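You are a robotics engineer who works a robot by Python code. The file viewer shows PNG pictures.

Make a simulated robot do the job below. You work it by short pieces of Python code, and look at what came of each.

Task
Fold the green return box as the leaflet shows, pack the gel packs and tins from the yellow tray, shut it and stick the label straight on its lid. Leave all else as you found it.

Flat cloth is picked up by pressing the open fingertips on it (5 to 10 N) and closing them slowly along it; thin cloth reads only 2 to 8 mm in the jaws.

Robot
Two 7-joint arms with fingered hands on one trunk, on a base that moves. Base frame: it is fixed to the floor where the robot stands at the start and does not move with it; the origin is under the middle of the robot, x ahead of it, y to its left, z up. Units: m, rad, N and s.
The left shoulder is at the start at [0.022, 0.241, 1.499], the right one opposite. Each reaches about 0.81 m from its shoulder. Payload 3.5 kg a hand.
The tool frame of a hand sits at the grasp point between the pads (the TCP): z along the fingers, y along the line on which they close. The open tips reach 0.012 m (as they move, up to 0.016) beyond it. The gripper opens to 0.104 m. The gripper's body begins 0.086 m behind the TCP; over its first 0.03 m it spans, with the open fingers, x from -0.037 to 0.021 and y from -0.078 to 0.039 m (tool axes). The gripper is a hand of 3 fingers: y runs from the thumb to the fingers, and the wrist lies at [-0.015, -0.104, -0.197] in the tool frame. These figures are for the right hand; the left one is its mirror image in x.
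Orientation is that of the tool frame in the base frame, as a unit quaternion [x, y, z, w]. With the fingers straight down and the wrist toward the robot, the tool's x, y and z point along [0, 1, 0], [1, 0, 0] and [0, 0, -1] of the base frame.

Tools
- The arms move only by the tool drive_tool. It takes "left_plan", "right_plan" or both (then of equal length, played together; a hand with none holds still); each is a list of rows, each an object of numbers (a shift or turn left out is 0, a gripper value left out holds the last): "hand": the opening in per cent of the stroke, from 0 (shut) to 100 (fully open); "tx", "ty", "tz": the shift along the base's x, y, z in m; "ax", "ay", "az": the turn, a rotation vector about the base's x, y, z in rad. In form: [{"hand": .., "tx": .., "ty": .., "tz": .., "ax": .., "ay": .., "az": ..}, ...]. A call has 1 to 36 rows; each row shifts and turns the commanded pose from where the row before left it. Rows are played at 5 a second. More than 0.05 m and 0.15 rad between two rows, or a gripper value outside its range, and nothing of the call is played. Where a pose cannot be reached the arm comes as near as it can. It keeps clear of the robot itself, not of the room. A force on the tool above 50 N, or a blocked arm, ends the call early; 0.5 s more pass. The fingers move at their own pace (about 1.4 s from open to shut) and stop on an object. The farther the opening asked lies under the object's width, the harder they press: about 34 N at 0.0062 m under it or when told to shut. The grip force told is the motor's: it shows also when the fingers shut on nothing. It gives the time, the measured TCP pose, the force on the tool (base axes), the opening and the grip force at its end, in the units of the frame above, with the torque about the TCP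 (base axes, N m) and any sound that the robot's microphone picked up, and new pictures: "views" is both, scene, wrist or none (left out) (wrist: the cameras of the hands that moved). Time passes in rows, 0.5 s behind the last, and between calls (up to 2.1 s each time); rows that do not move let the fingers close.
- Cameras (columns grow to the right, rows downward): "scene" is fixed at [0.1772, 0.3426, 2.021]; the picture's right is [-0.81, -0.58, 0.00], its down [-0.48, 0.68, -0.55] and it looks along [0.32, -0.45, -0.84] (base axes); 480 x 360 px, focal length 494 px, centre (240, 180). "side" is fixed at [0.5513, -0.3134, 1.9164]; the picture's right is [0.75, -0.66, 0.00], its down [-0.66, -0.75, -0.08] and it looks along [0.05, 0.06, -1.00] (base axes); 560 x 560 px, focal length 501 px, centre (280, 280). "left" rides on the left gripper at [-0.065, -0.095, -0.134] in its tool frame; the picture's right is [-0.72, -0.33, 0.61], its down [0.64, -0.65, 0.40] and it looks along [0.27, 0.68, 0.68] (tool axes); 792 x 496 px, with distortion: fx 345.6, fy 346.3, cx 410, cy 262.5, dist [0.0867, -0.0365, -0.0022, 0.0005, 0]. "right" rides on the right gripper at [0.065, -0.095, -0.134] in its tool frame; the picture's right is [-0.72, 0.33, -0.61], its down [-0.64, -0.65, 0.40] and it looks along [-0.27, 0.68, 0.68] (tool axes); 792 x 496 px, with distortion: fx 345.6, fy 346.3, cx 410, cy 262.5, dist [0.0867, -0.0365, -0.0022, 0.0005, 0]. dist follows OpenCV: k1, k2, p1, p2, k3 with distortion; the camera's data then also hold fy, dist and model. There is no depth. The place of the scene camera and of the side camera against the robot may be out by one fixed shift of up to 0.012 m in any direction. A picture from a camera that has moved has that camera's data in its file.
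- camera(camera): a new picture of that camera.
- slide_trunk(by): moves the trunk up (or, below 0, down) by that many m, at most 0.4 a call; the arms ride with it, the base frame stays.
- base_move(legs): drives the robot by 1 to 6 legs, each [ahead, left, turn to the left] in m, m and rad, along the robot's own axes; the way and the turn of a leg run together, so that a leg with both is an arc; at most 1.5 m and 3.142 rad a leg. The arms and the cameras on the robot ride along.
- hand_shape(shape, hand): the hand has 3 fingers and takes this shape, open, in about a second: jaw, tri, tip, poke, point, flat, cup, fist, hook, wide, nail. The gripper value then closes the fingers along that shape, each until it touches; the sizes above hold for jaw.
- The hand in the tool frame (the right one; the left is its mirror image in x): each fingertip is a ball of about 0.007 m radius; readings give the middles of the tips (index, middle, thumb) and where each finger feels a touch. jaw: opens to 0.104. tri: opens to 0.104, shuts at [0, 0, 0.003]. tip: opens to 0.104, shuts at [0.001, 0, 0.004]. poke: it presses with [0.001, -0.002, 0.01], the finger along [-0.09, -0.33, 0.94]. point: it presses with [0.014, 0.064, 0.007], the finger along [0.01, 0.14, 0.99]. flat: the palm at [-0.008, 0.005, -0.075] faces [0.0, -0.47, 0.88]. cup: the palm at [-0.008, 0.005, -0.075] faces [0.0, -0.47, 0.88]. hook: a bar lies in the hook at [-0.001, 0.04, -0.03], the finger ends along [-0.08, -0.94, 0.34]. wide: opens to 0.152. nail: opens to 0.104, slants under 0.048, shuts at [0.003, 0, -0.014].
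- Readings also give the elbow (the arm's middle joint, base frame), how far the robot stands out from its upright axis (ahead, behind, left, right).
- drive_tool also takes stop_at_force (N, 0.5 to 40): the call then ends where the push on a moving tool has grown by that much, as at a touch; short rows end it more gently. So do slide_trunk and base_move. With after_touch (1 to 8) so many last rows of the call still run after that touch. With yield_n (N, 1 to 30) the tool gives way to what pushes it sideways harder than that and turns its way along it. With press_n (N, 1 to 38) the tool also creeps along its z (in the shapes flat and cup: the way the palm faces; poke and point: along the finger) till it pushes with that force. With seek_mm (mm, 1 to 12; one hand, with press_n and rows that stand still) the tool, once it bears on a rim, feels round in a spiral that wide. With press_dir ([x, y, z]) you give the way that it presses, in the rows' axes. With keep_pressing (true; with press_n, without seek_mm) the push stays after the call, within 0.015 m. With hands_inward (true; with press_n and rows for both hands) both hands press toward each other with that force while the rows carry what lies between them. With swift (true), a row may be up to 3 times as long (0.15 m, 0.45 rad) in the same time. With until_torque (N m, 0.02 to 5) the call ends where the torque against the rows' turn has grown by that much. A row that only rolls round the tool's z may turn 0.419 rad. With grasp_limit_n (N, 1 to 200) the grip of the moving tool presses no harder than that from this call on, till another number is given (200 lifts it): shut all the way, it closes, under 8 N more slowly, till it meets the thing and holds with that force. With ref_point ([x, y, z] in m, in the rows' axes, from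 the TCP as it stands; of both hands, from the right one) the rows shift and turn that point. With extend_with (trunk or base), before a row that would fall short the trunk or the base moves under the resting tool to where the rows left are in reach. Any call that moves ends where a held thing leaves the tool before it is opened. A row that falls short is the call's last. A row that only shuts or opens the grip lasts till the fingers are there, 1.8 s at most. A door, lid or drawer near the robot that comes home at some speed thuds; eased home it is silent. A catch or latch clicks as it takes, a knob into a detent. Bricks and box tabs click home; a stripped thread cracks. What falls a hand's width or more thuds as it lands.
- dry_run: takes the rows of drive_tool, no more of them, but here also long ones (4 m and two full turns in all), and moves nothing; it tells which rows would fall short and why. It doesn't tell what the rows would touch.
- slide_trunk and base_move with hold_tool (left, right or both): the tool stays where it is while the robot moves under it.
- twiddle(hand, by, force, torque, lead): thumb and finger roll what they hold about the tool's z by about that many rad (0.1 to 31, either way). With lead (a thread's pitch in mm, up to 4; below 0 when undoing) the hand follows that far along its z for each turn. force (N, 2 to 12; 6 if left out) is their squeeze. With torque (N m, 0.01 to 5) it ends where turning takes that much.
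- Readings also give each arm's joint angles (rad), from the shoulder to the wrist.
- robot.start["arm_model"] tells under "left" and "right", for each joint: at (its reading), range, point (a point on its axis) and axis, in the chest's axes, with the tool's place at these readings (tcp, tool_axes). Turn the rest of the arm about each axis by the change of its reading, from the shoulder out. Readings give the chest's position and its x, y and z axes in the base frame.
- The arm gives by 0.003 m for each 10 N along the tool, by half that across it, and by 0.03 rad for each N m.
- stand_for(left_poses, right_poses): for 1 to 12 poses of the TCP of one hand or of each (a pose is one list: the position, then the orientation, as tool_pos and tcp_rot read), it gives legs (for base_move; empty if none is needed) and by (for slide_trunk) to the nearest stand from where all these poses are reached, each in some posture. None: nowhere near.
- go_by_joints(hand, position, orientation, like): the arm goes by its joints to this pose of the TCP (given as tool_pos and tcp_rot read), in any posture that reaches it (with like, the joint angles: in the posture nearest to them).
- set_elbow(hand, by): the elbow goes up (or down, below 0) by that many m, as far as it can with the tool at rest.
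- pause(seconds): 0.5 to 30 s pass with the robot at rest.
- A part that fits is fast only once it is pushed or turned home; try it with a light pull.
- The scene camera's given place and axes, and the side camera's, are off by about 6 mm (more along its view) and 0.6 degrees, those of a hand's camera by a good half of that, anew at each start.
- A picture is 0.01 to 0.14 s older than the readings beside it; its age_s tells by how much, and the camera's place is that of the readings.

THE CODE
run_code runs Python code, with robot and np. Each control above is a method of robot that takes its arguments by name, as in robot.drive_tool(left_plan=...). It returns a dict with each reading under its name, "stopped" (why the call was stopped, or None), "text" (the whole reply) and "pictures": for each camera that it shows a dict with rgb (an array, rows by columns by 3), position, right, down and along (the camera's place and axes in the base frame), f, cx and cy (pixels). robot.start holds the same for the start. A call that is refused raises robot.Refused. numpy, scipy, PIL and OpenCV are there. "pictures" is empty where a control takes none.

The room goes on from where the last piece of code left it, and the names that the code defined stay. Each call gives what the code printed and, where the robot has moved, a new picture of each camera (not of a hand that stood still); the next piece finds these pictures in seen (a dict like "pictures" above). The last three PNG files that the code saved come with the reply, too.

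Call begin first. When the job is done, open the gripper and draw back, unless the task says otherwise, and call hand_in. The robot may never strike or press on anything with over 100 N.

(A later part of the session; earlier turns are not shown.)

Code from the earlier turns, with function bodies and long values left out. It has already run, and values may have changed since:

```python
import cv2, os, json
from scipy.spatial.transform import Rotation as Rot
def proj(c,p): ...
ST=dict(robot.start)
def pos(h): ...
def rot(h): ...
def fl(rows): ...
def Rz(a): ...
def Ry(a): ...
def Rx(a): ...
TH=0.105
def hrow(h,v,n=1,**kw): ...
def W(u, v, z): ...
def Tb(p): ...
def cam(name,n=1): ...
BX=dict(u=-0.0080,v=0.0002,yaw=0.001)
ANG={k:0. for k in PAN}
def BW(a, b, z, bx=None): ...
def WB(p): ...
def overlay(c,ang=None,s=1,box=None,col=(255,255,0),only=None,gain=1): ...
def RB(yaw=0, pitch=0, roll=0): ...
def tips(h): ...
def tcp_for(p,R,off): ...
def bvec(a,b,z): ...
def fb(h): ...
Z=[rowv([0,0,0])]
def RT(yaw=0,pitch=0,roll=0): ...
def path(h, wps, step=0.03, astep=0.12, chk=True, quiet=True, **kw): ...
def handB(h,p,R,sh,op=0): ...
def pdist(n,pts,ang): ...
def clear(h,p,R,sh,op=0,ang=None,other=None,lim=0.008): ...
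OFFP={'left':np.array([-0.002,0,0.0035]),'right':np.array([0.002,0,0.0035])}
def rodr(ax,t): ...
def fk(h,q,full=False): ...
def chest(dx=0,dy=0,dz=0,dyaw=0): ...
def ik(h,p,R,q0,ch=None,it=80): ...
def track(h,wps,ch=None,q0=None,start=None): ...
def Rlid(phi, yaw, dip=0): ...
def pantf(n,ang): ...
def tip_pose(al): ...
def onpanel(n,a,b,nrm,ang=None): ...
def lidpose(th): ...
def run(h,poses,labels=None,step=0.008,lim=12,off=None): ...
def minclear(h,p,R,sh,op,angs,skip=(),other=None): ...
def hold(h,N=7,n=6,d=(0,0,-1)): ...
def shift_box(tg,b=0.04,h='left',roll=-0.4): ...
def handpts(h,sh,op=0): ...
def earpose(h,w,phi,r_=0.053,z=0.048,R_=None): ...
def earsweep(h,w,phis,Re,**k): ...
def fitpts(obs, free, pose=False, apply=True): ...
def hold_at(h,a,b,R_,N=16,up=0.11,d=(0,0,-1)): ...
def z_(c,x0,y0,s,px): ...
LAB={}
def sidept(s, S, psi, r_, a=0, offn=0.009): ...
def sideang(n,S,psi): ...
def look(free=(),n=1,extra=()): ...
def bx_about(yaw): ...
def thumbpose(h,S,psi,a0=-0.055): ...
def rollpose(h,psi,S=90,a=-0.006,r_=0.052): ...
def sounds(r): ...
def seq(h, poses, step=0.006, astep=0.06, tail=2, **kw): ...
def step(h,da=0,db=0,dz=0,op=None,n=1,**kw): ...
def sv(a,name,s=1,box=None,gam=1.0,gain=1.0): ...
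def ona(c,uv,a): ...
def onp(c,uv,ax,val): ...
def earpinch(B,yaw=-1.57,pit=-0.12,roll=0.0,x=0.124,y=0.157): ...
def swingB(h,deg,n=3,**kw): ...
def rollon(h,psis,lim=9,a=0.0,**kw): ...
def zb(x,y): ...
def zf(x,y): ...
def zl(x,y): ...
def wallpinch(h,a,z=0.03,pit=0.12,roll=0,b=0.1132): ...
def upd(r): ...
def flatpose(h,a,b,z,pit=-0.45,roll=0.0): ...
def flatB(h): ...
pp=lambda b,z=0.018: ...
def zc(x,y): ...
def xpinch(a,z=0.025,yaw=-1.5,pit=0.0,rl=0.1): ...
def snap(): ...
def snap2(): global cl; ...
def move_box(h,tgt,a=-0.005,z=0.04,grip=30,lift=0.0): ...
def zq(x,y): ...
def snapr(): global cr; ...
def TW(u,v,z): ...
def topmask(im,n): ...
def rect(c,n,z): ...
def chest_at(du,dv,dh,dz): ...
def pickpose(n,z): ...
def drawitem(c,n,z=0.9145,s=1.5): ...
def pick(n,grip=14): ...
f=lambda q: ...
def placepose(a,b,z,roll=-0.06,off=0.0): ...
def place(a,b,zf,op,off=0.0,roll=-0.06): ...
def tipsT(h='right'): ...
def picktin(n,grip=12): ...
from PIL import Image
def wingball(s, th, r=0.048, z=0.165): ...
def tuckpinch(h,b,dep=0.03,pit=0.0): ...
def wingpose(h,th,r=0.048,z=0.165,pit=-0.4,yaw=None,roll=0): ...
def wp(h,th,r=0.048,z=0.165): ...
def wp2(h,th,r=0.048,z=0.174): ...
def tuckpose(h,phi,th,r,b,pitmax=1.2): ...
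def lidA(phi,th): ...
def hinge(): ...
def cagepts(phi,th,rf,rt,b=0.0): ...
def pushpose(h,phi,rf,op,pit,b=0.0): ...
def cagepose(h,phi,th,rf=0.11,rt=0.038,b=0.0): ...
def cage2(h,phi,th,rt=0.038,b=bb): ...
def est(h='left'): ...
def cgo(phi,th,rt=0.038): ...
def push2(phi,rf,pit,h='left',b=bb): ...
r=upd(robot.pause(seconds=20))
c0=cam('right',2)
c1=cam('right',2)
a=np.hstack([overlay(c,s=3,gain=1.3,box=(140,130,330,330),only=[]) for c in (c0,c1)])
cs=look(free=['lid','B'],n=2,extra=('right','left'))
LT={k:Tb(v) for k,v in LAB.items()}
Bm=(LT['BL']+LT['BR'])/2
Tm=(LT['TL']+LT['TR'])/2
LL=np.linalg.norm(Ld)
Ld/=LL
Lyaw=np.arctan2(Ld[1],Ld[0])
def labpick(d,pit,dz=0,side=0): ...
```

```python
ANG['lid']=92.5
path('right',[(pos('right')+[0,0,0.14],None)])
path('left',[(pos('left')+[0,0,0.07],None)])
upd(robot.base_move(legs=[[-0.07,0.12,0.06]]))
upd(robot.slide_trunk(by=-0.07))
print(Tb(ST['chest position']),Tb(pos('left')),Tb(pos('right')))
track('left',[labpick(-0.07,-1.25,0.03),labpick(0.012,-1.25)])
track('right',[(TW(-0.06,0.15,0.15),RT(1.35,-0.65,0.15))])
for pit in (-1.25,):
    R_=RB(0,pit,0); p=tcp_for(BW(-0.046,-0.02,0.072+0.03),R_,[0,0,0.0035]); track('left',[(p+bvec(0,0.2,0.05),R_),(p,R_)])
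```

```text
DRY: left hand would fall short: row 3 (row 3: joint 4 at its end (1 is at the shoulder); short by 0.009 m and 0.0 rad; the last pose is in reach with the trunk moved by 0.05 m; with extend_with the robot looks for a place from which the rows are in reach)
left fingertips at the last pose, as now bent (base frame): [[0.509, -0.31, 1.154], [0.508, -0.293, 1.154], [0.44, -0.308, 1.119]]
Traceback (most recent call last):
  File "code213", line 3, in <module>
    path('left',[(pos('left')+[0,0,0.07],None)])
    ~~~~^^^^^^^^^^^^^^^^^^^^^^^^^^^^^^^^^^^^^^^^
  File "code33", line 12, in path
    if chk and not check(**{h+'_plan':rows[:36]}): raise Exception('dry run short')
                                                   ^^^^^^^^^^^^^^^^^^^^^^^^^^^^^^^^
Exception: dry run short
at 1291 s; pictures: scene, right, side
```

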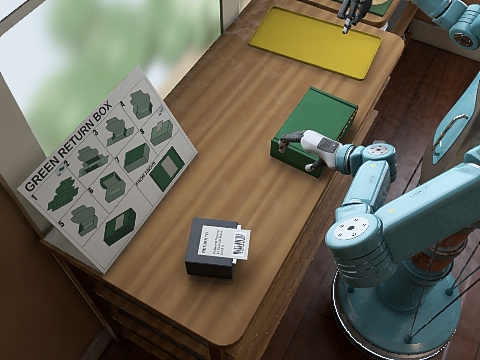

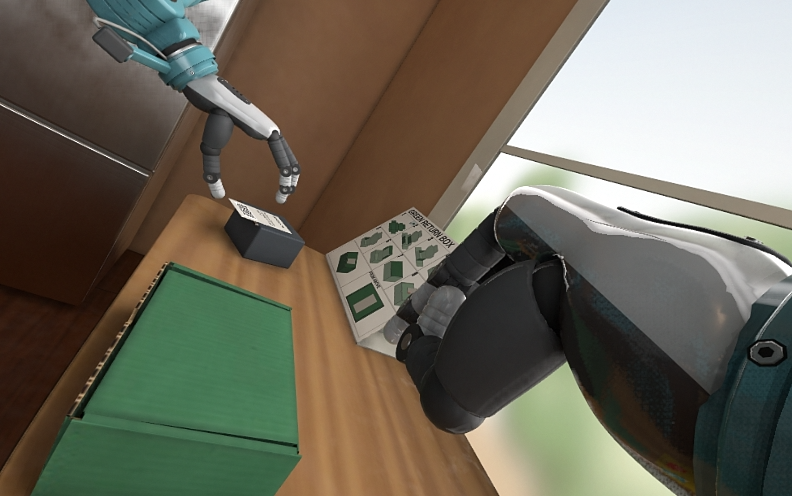

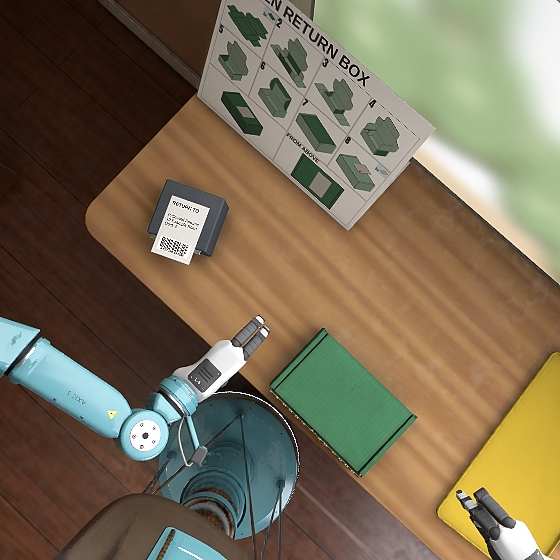

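```python
upd(robot.base_move(legs=[[-0.07,0,0],[0,0.12,0.06]]))
print(tipsT('left'))
upd(robot.slide_trunk(by=-0.06))
print(Tb(ST['chest position']),Tb(pos('left')),Tb(pos('right')))
track('left',[labpick(-0.07,-1.25,0.03),labpick(0.012,-1.25)])
track('right',[(TW(-0.08,0.17,0.15),RT(1.35,-0.65,0.15))])
for pit in (-1.25,):
    R_=RB(0,pit,0); p=tcp_for(BW(-0.046,-0.02,0.072+0.03),R_,[0,0,0.0035]); track('left',[(p+bvec(0,0.2,0.05),R_),(p,R_)])
```

```text
[[-0.1876  0.3182  1.0859]
 [-0.188   0.3351  1.0854]
 [-0.255   0.3235  1.0503]]
[-0.5955  0.0952  1.3094] [-0.2228  0.3244  1.0118] [-0.1431 -0.0652  1.0814]
  err 0.000 [ 0.21  0.63 -1.05  1.83 -1.51 -1.38  1.87] elbow [-0.57  0.5   1.06]
  err 0.000 [ 0.37  0.55 -1.03  1.49 -1.48 -1.26  2.07] elbow [-0.52  0.48  1.06]
  err 0.000 [ 0.69  0.12 -0.36  1.32  1.39 -1.1  -0.89] elbow [-0.35 -0.14  1.08]
  err 0.000 [ 0.42  0.34 -1.2   1.78 -1.48 -1.05  1.74] elbow [-0.5   0.43  1.04]
  err 0.000 [ 0.45 -0.32 -1.36  0.94 -1.69 -1.23  1.95] elbow [-0.48  0.23  1.05]
at 1295 s; pictures: scene, right, left, side
```

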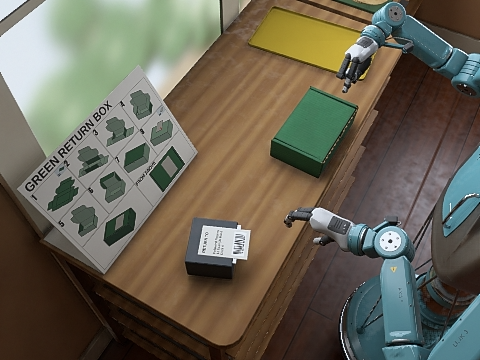

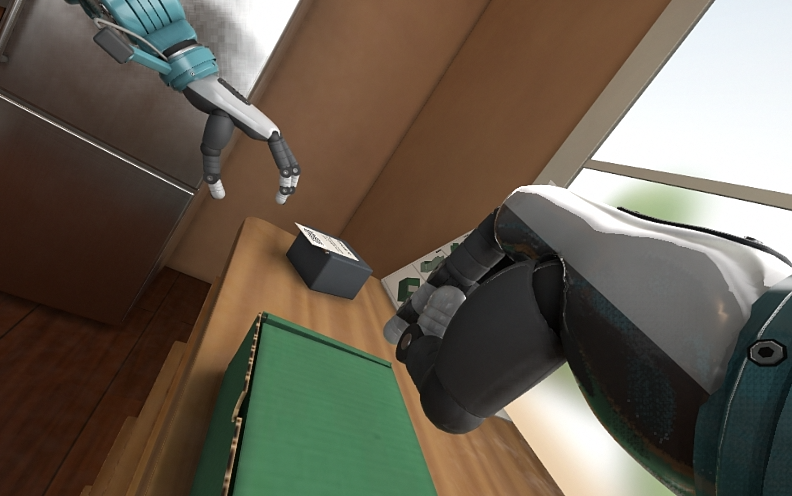

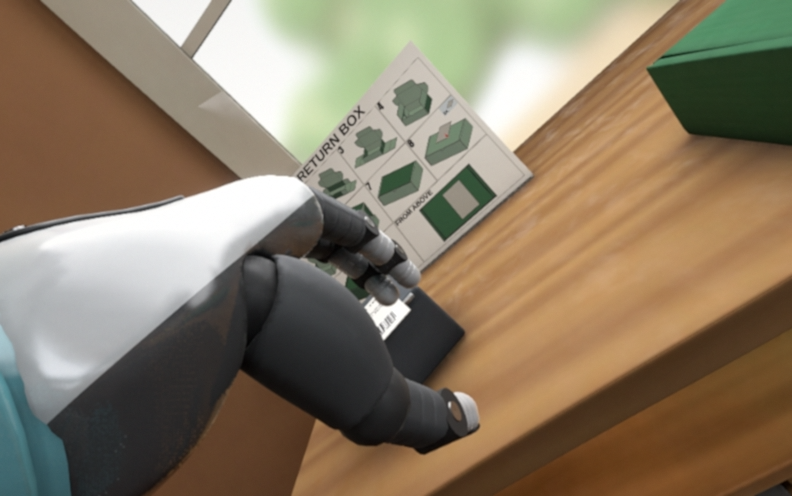

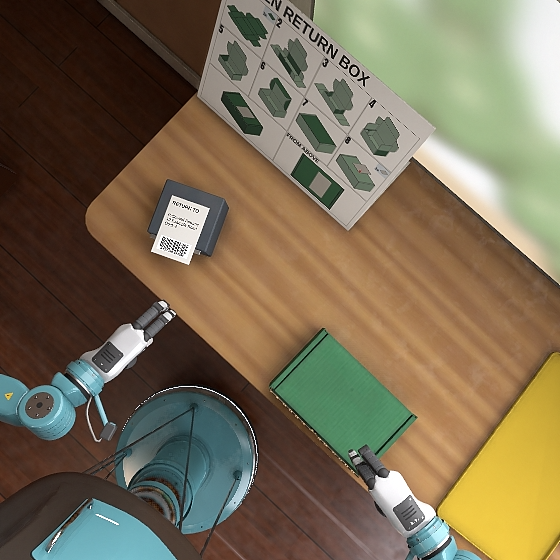

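```python
path('right',[(TW(-0.05,0.24,0.14),RT(1.3,-0.65,0.15))])
hrow('left',30)
path('left',[labpick(-0.075,-1.25,0.02),labpick(-0.035,-1.25,0.0)],step=0.02)
cr=cam('right',3); cl=cam('left',3)
def mark(c,P,s=3,box=None,gain=1.0,gam=1.0):
    im=(255*np.clip(c['rgb']/255.*gain,0,1)**gam).astype(np.uint8); x0=y0=0
    if box: im=im[box[1]:box[3],box[0]:box[2]]; x0,y0=box[:2]
    im=np.ascontiguousarray(cv2.resize(im,None,fx=s,fy=s,interpolation=cv2.INTER_CUBIC))
    for u,v in proj(c,np.array(P)): cv2.drawMarker(im,(int(round((u-x0+.5)*s-.5)),int(round((v-y0+.5)*s-.5))),(255,0,0),cv2.MARKER_CROSS,9,1)
    return im
PL=[LAB[k] for k in ('TL','TR','BL','BR')]
print(proj(cr,np.array(PL)),proj(cl,np.array(PL)))
u,v=proj(cr,np.array(PL)).mean(0).astype(int)
Image.fromarray(mark(cr,PL,4,(max(u-150,0),max(v-110,0),u+110,v+110),gam=0.7)).save('a.png')
Image.fromarray(mark(cl,PL,3,(280,150,620,450),gam=0.7)).save('b.png')
```

```text
[[323.9186 262.4227]
 [356.7986 302.1738]
 [223.5884 233.1982]
 [252.3467 280.6683]] [[462.5355 362.4509]
 [533.1075 310.8882]
 [399.3055 376.2598]
 [497.3513 297.1942]]
at 1301 s; pictures: scene, right, left, side, a.png, b.png
```

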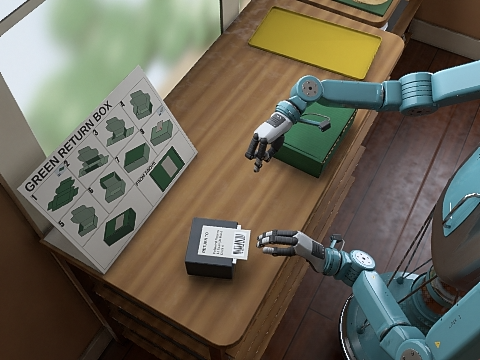

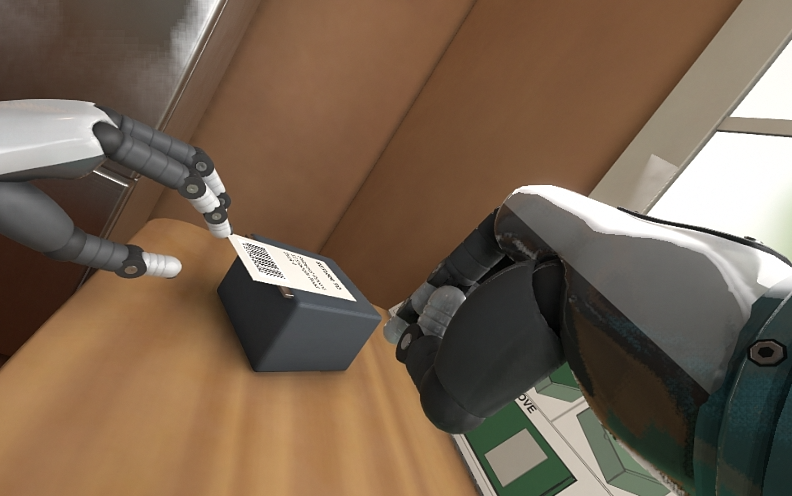

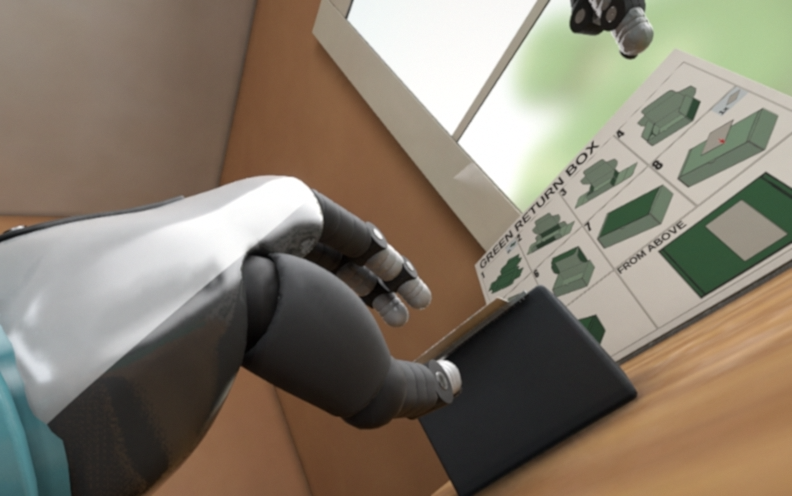

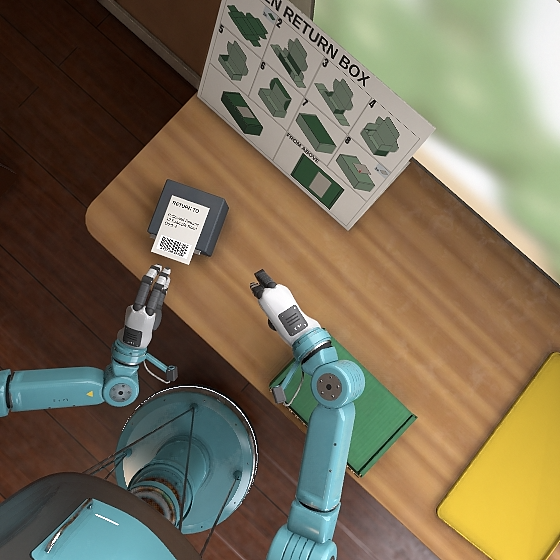

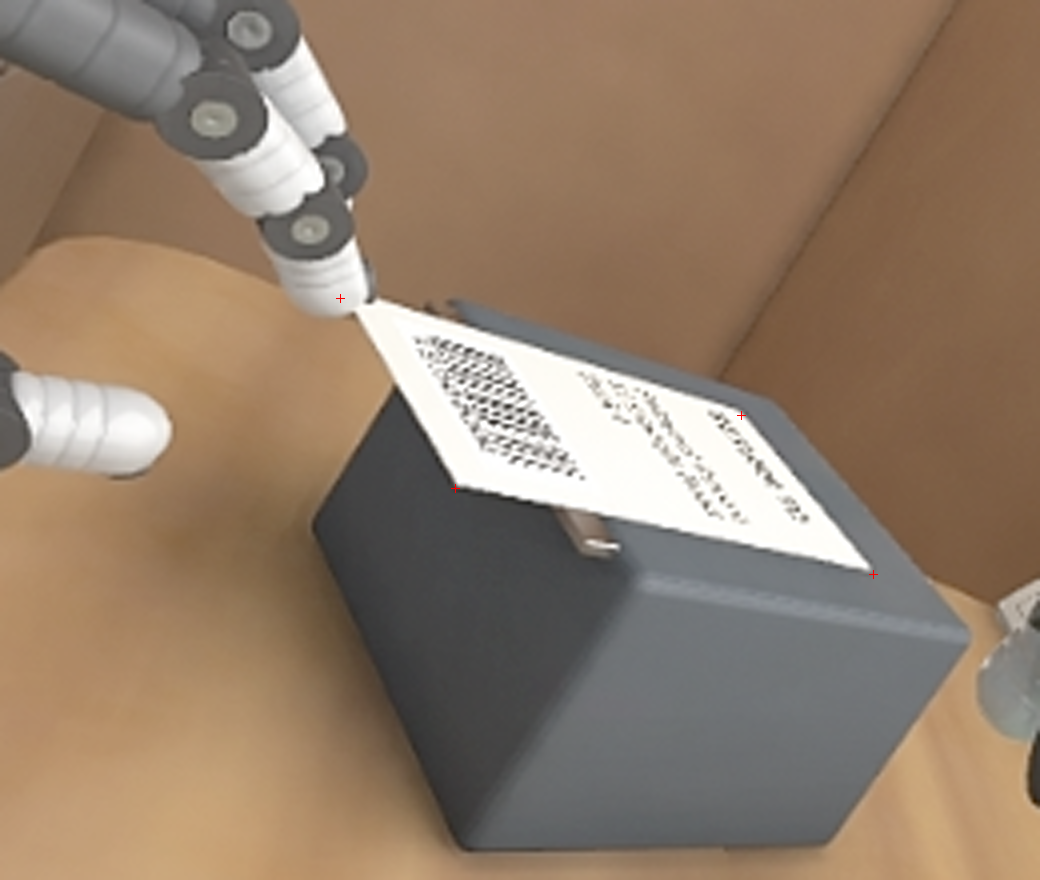

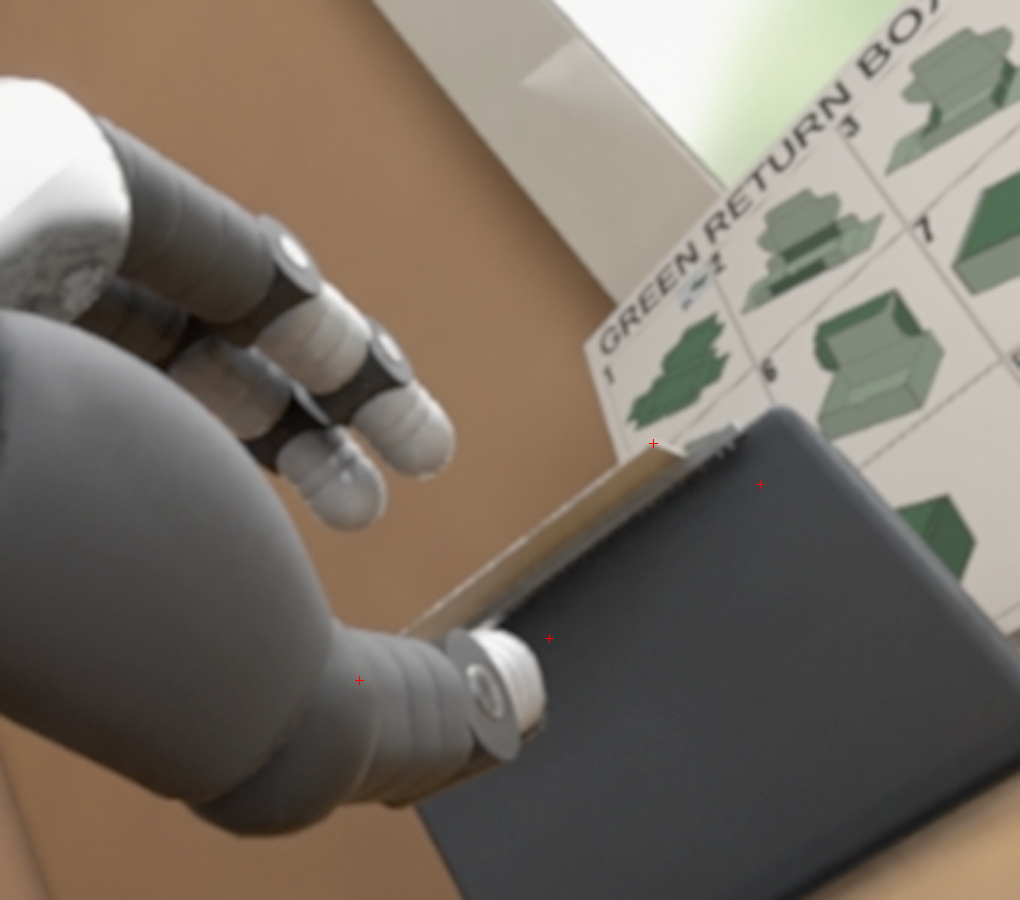

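```python
hrow('left',20)
path('left',[labpick(0.013,-1.3,0.0)],step=0.005,astep=0.03,stop_at_force=3)
print(tipsT('left'), (tipsT('left')-Bm)@Ld, (tipsT('left')-Bm)@np.array([-Ld[1],Ld[0],0]),fb('left').round(1))
cr=cam('right',3); cl=cam('left',3)
Image.fromarray(mark(cr,PL,4,(140,150,400,370),gam=0.7)).save('a.png')
Image.fromarray(mark(cl,PL,3,(280,150,620,450),gam=0.7)).save('b.png')
```

```text
[[-0.1007  0.4027  0.9945]
 [-0.1068  0.4172  0.9938]
 [-0.1133  0.404   0.9598]] [0.018  0.0179 0.0066] [-0.0042  0.0116  0.0019] [-0.1 -0.1 -0.2]
at 1305 s; pictures: scene, left, side, a.png, b.png
```

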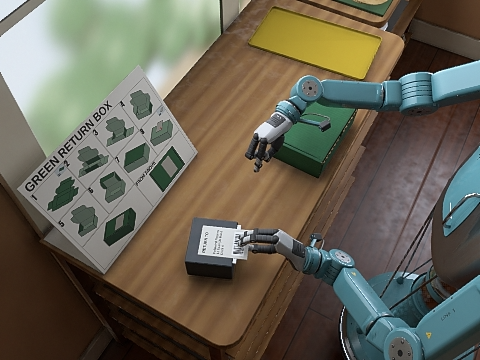

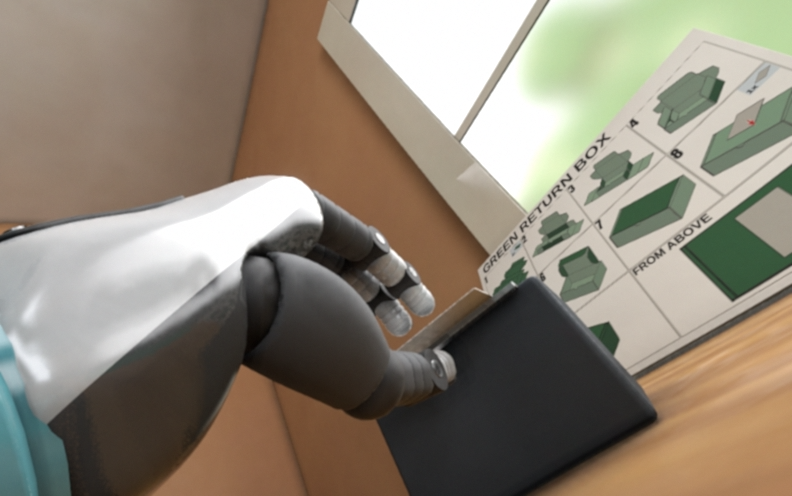

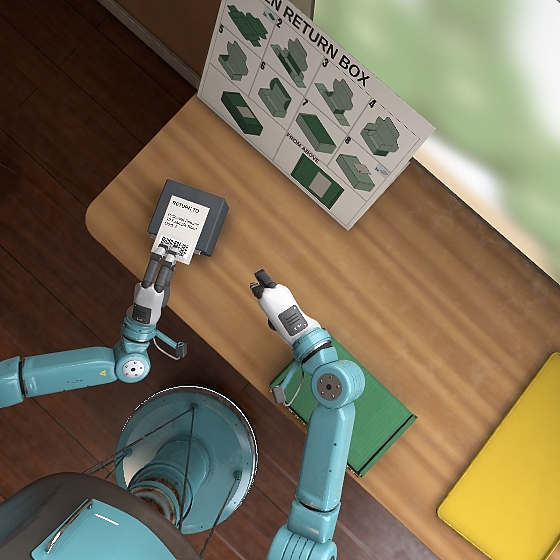

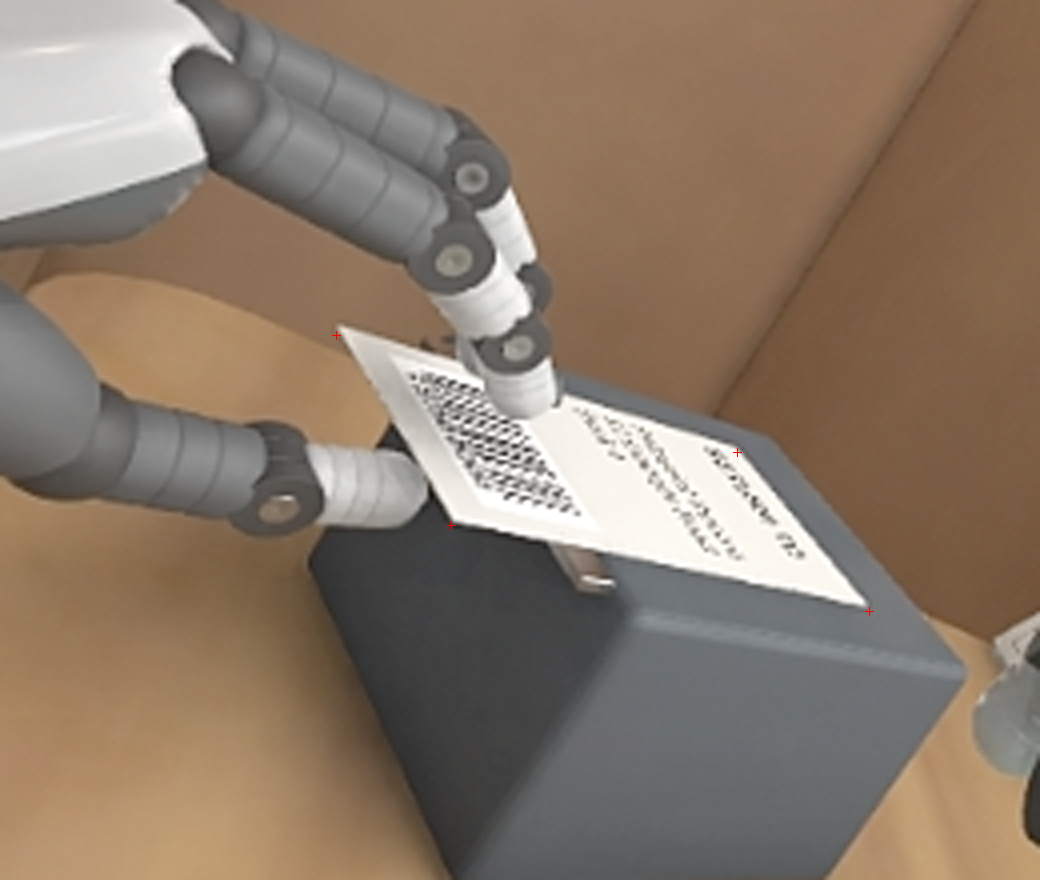

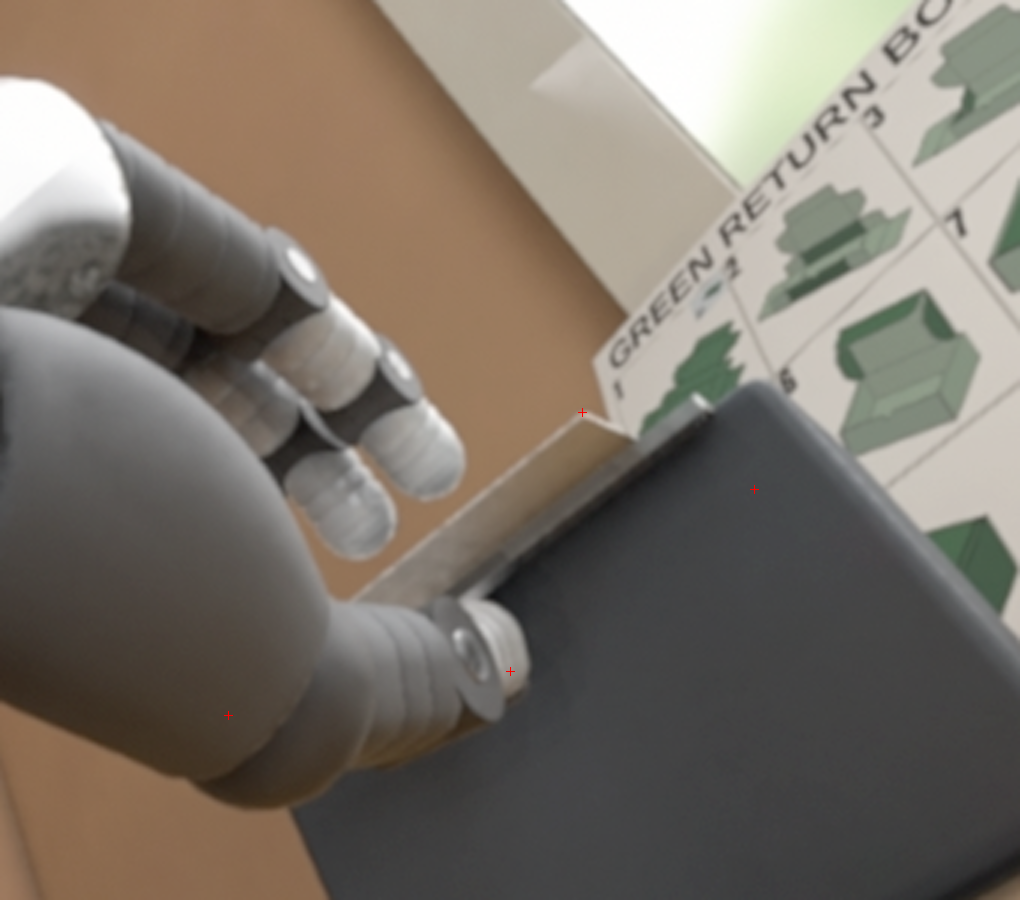

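```python
path('left',[labpick(0.015,-1.3,0.0,-0.001)],step=0.003,stop_at_force=3)
hrow('left',0,n=3,grasp_limit_n=14)
def lst():
    T=tipsT('left'); print('d',((T-Bm)@Ld).round(4),'z',T[:,2].round(4),'F',Rz(-TH-Lyaw).apply(ST.get('left_mean force',ST['left_force'])).round(1),'g',ST['left_grasp_force'],'w',ST['left_width'],ST.get('left_touch'))
lst()
c0=cam('right',2)
dv=Rz(TH).apply(Ld*[1,1,0])
r=upd(robot.drive_tool(left_plan=fl([dict(tx=-dv[0]*0.002,ty=-dv[1]*0.002,tz=0.0015)]*4)+Z*2,stop_at_force=6)); print(r['stopped']); lst()
c1=cam('right',2)
Image.fromarray(np.hstack([mark(c,PL,3,(160,170,390,380),gam=0.7) for c in (c0,c1)])).save('a.png')
```

```text
d [0.0169 0.0172 0.0137] z [0.9799 0.9798 0.97  ] F [-0.1 -0.2  1.5] g 14.4 w 0.0001 [[-0.0051, 0.0007, 0.0055], [0.0109, 0.0003, 0.0053], [0.0005, -0.002, 0.0008]]
None
d [0.0081 0.0084 0.0049] z [0.9853 0.9852 0.9754] F [-0.1 -0.   0.2] g 14.1 w 0.0001 [[-0.0055, -0.0006, 0.0049], [0.0107, -0.0012, 0.0045], [0.0005, -0.0022, 0.0019]]
at 1309 s; pictures: scene, left, side, a.png
```

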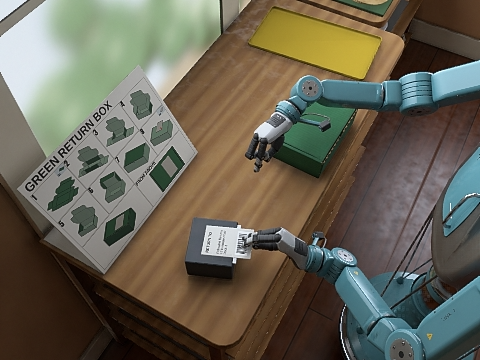

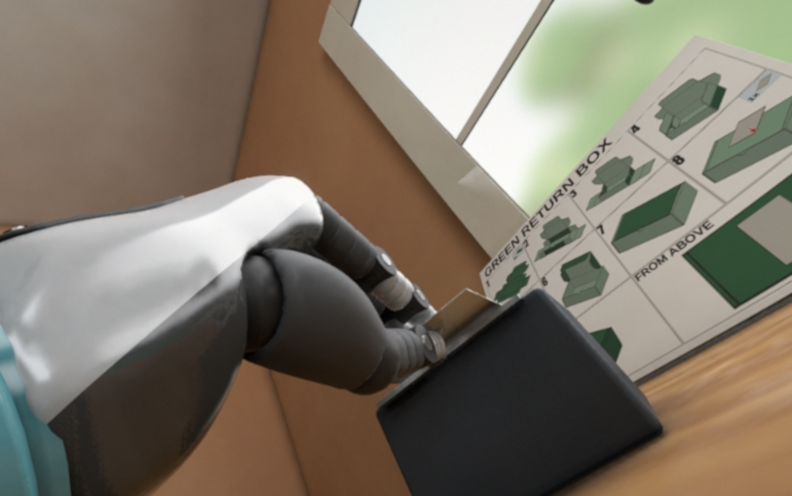

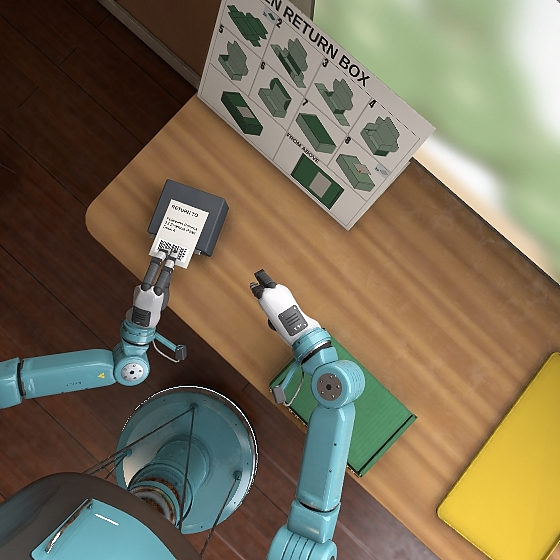

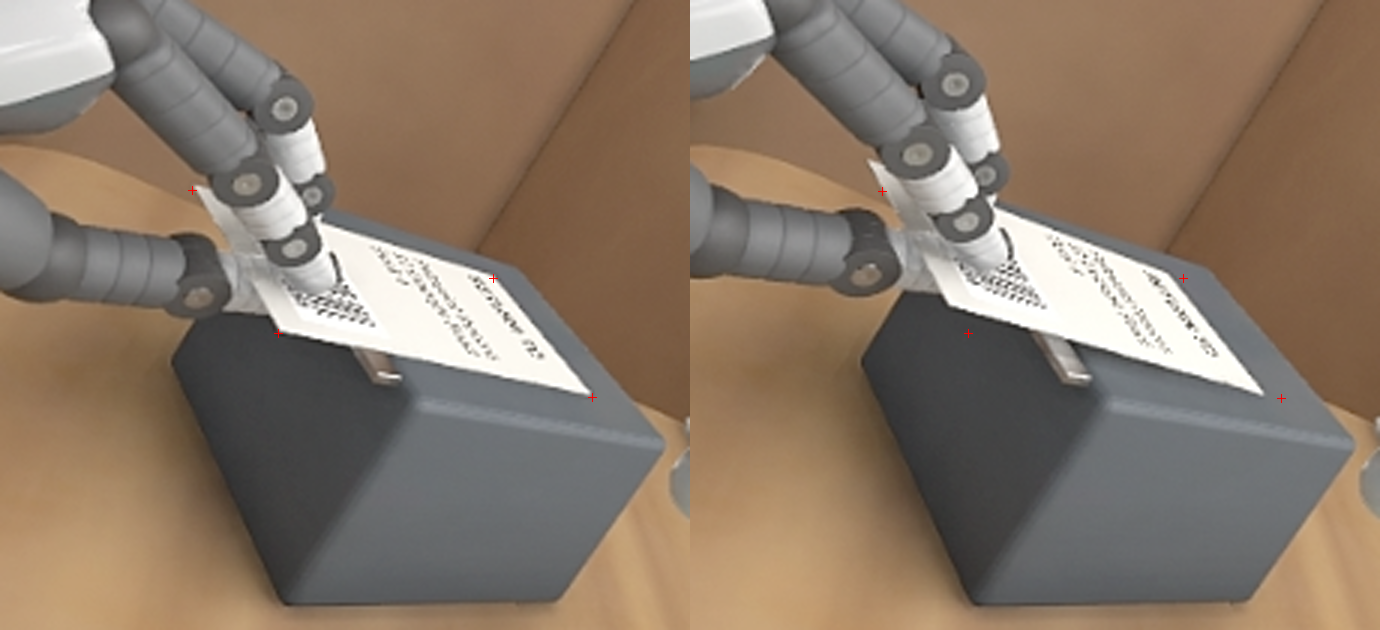

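```python
r=upd(robot.drive_tool(left_plan=fl([dict(tx=-dv[0]*0.002,ty=-dv[1]*0.002,tz=0.006)]*10)+Z*2,stop_at_force=6)); print(r['stopped']); lst()
cr=cam('right',3); cl=cam('left',3); csd=cam('side',3); csc=cam('scene',3)
Image.fromarray(mark(cr,PL,4,(130,90,400,350),gam=0.7)).save('a.png')
Image.fromarray(mark(cl,PL,3,(280,180,620,480),gam=0.7)).save('b.png')
Image.fromarray(mark(csd,PL,7,(110,170,240,310),gam=1)).save('c.png')
```

```text
None
d [-0.014  -0.0138 -0.0187] z [1.0459 1.0458 1.0365] F [ 0.4 -0.1  0.2] g 14.1 w 0.0001 [[-0.0047, 0.0, 0.0049], [0.011, -0.0009, 0.0031], [0.0003, -0.0009, 0.0029]]
at 1312 s; pictures: scene, left, side, a.png, b.png, c.png
```

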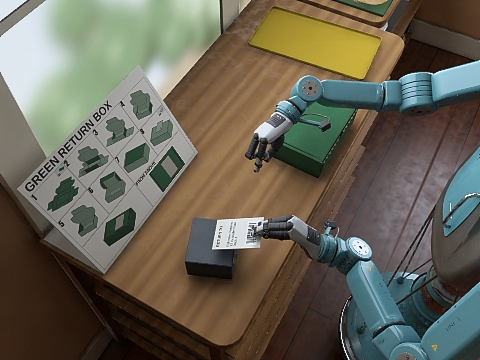

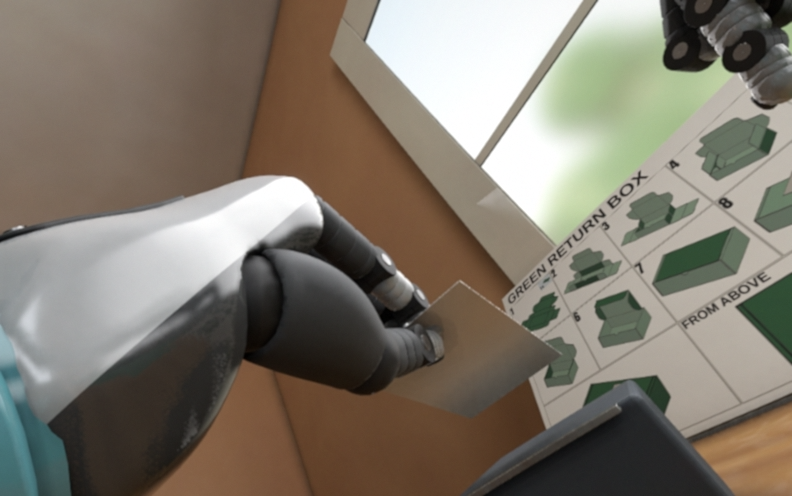

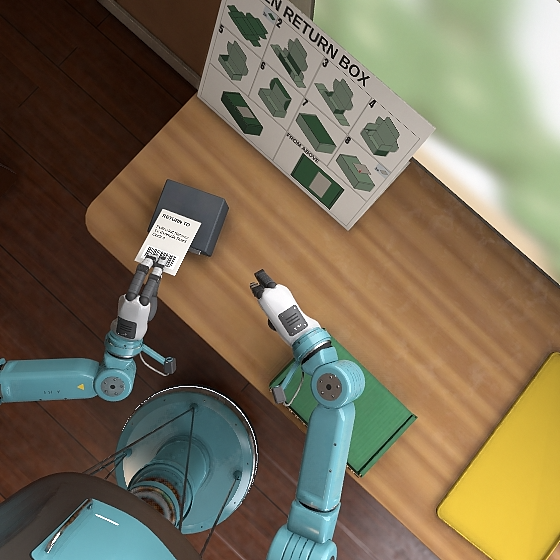

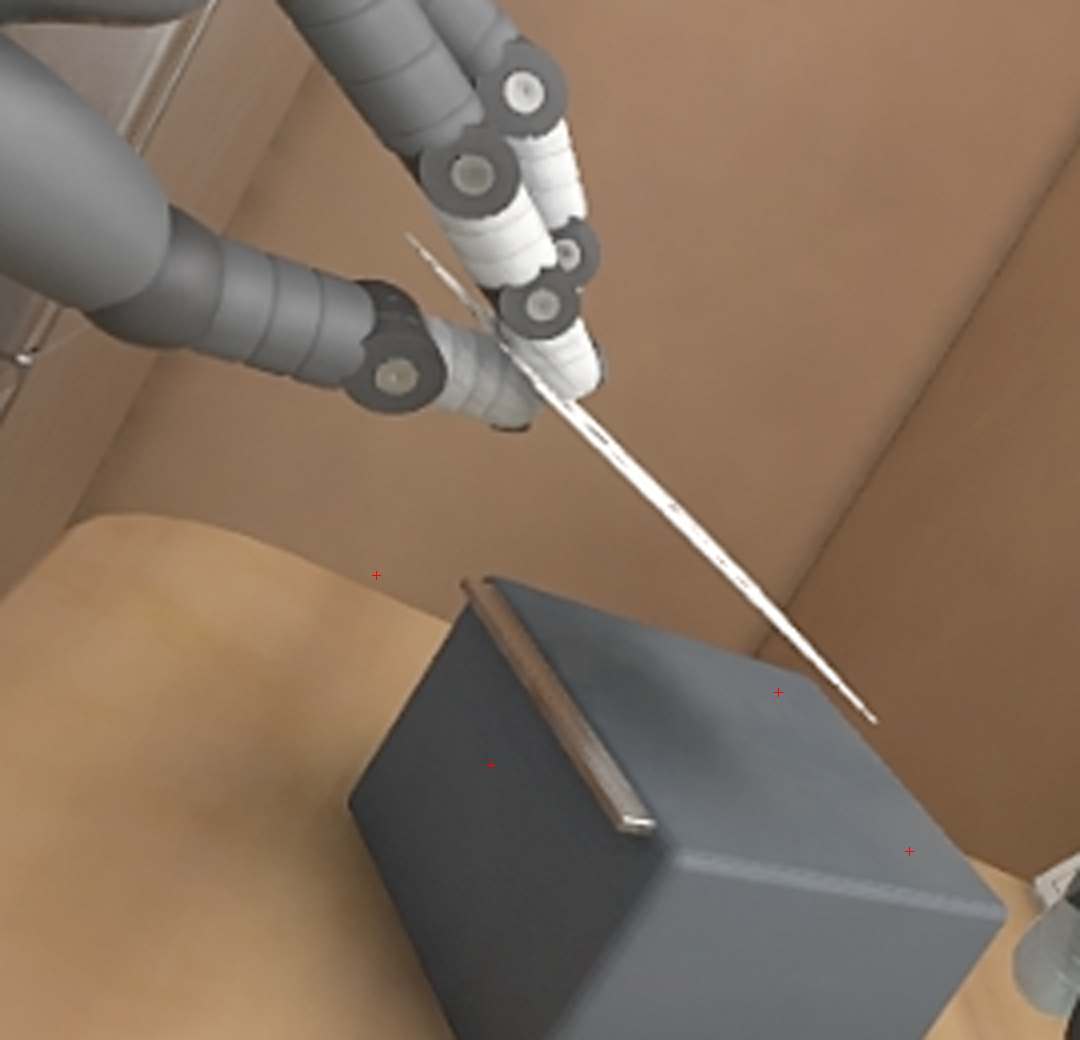

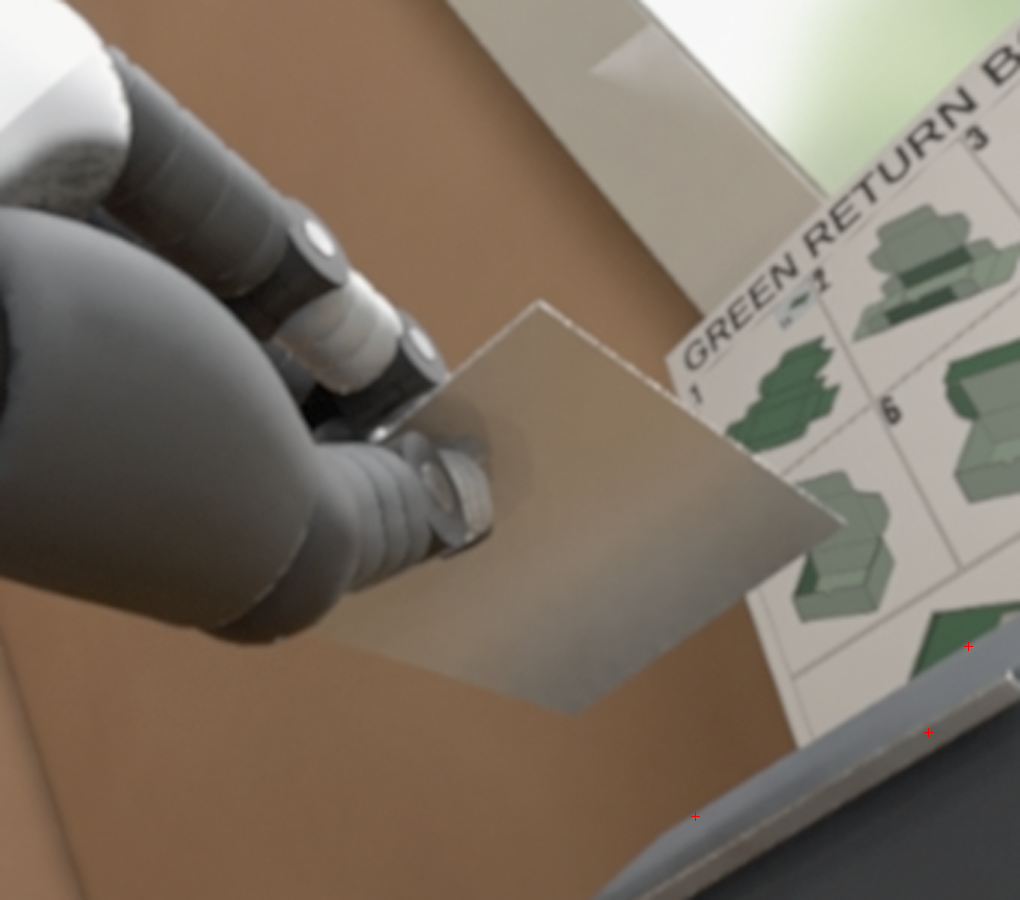

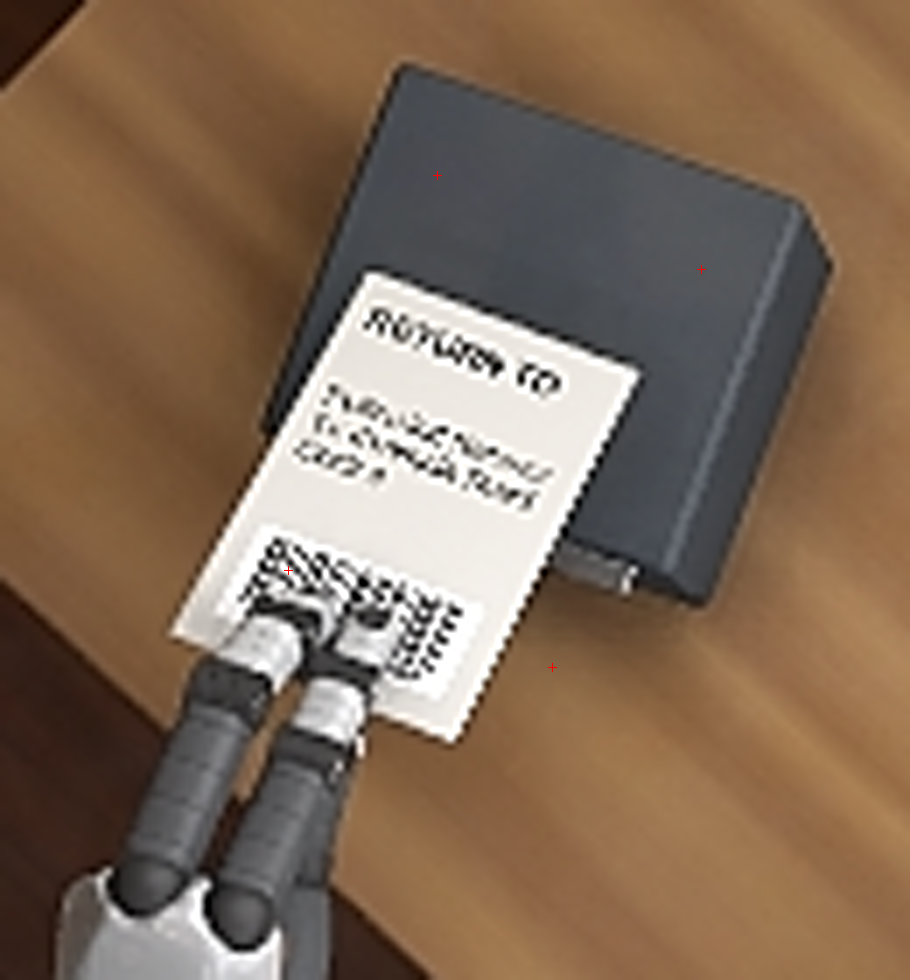

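```python
from scipy.optimize import least_squares
LW,LH=0.0765,0.1144
LC={'TL':np.array([LH/2,LW/2,0]),'TR':np.array([LH/2,-LW/2,0]),'BR':np.array([-LH/2,-LW/2,0]),'BL':np.array([-LH/2,LW/2,0])}
obs=[(cl,'BR',(460.0,280.0)),(cl,'TR',(561.7,353.3)),(cl,'TL',(471.0,418.0)),(csd,'TL',(162.3,208.1)),(csd,'TR',(201.0,222.9)),(csd,'BR',(174.6,275.7)),(csd,'BL',(133.9,260.1)),(cr,'BL',(231.1,147.9)),(cr,'TR',(348.9,270.1))]
def fitlab(obs,c0,R0_):
    def f(x):
        R_=Rot.from_rotvec(x[3:])*R0_
        return np.concatenate([proj(c,np.array([c0+x[:3]+R_.apply(LC[k])]))[0]-uv for c,k,uv in obs])
    s=least_squares(f,np.zeros(6)); print(s.fun.round(1))
    return c0+s.x[:3],Rot.from_rotvec(s.x[3:])*R0_
Lc,LR=fitlab(obs,pos('left')+dv*0.04,Rz(TH+Lyaw)*Ry(0.3))
LIN=(rot('left').inv().apply(Lc-pos('left')),rot('left').inv()*LR)
print(LIN[0],(Rz(-TH-Lyaw)*LR).as_euler('ZYX',degrees=True))
for k in LC: print(k,(LIN[0]+LIN[1].apply(LC[k])).round(4))
```

```text
[-0.2 -0.4  0.2  0.3 -0.1 -0.5 -0.4 -0.2 -0.3 -0.5 -0.4 -0.4 -0.4 -0.2 -0.6  0.5  0.1  0.7]
[ 0.002  -0.0035  0.0473] [-1.2404 19.9779 -0.5844]
TL [ 0.0388 -0.0082  0.1052]
TR [-0.0377 -0.0077  0.1034]
BR [-0.0349  0.0013 -0.0106]
BL [ 0.0416  0.0007 -0.0088]
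at 1312 s; pictures: none, as the robot has not moved
```

```python
path('right',[(pos('right')+[0,0,0.04],None)])
path('left',[(pos('left')+[0,0,0.03],None)],step=0.01)
r=upd(robot.base_move(legs=[[0.0,-0.15,-0.12]])); print(r['stopped'])
print(Tb(ST['chest position']),Tb(pos('left')),Tb(pos('right')),ST['left_grasp_force'])
def labpose(afar,b,zfar,tilt,yaw=0,roll=0):
    R_=Rz(TH+BX['yaw']+yaw)*Ry(np.radians(tilt))*Rx(roll); c=BW(afar,b,zfar)-R_.apply([LH/2,0,0])
    Rh=R_*LIN[1].inv(); return c-Rh.apply(LIN[0]),Rh
p,R_=labpose(0.059,-0.0205,0.073,20); print(WB(p),clear('left',p,R_,'jaw',0,lim=0.015))
track('left',[(p+bvec(0,0.1,0.05),R_),(p+[0,0,0.02],R_),(p,R_),(p+bvec(-0.05,0,-0.01),R_)])
Rp=RB(1.2,-0.35,0.0); pp=tcp_for(BW(0.05,-0.0205,0.085),Rp,OFFP['right'])
print(clear('right',pp,Rp,'poke',0,None,handB('left',p,R_,'jaw',0)))
track('right',[(pp+bvec(0,-0.12,0.07),Rp),(pp,Rp)])
```

```text
None
[-0.585  -0.0561  1.3102] [-0.093   0.183   1.0726] [-0.028   0.0218  1.08  ] 13.8
[-0.0394 -0.0236  0.1085] ['thb1-F 12.3']
  err 0.000 [ 0.34  0.56 -1.14  1.91 -1.53 -1.16  1.8 ] elbow [-0.48  0.32  1.05]
  err 0.000 [ 0.36  0.25 -1.23  1.63 -1.63 -1.22  1.78] elbow [-0.47  0.23  1.03]
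  err 0.000 [ 0.36  0.23 -1.24  1.55 -1.66 -1.24  1.85] elbow [-0.47  0.23  1.03]
  err 0.000 [ 0.27  0.27 -1.3   1.62 -1.73 -1.31  1.82] elbow [-0.5   0.24  1.02]
['idx2-lid 5.6']
  err 0.000 [ 0.84  0.47 -0.55  1.44  1.4  -1.15 -0.73] elbow [-0.35 -0.42  1.13]
  err 0.000 [ 0.83  0.2  -0.7   1.23  1.21 -0.95 -0.74] elbow [-0.34 -0.34  1.11]
at 1316 s; pictures: scene, right, left, side
```

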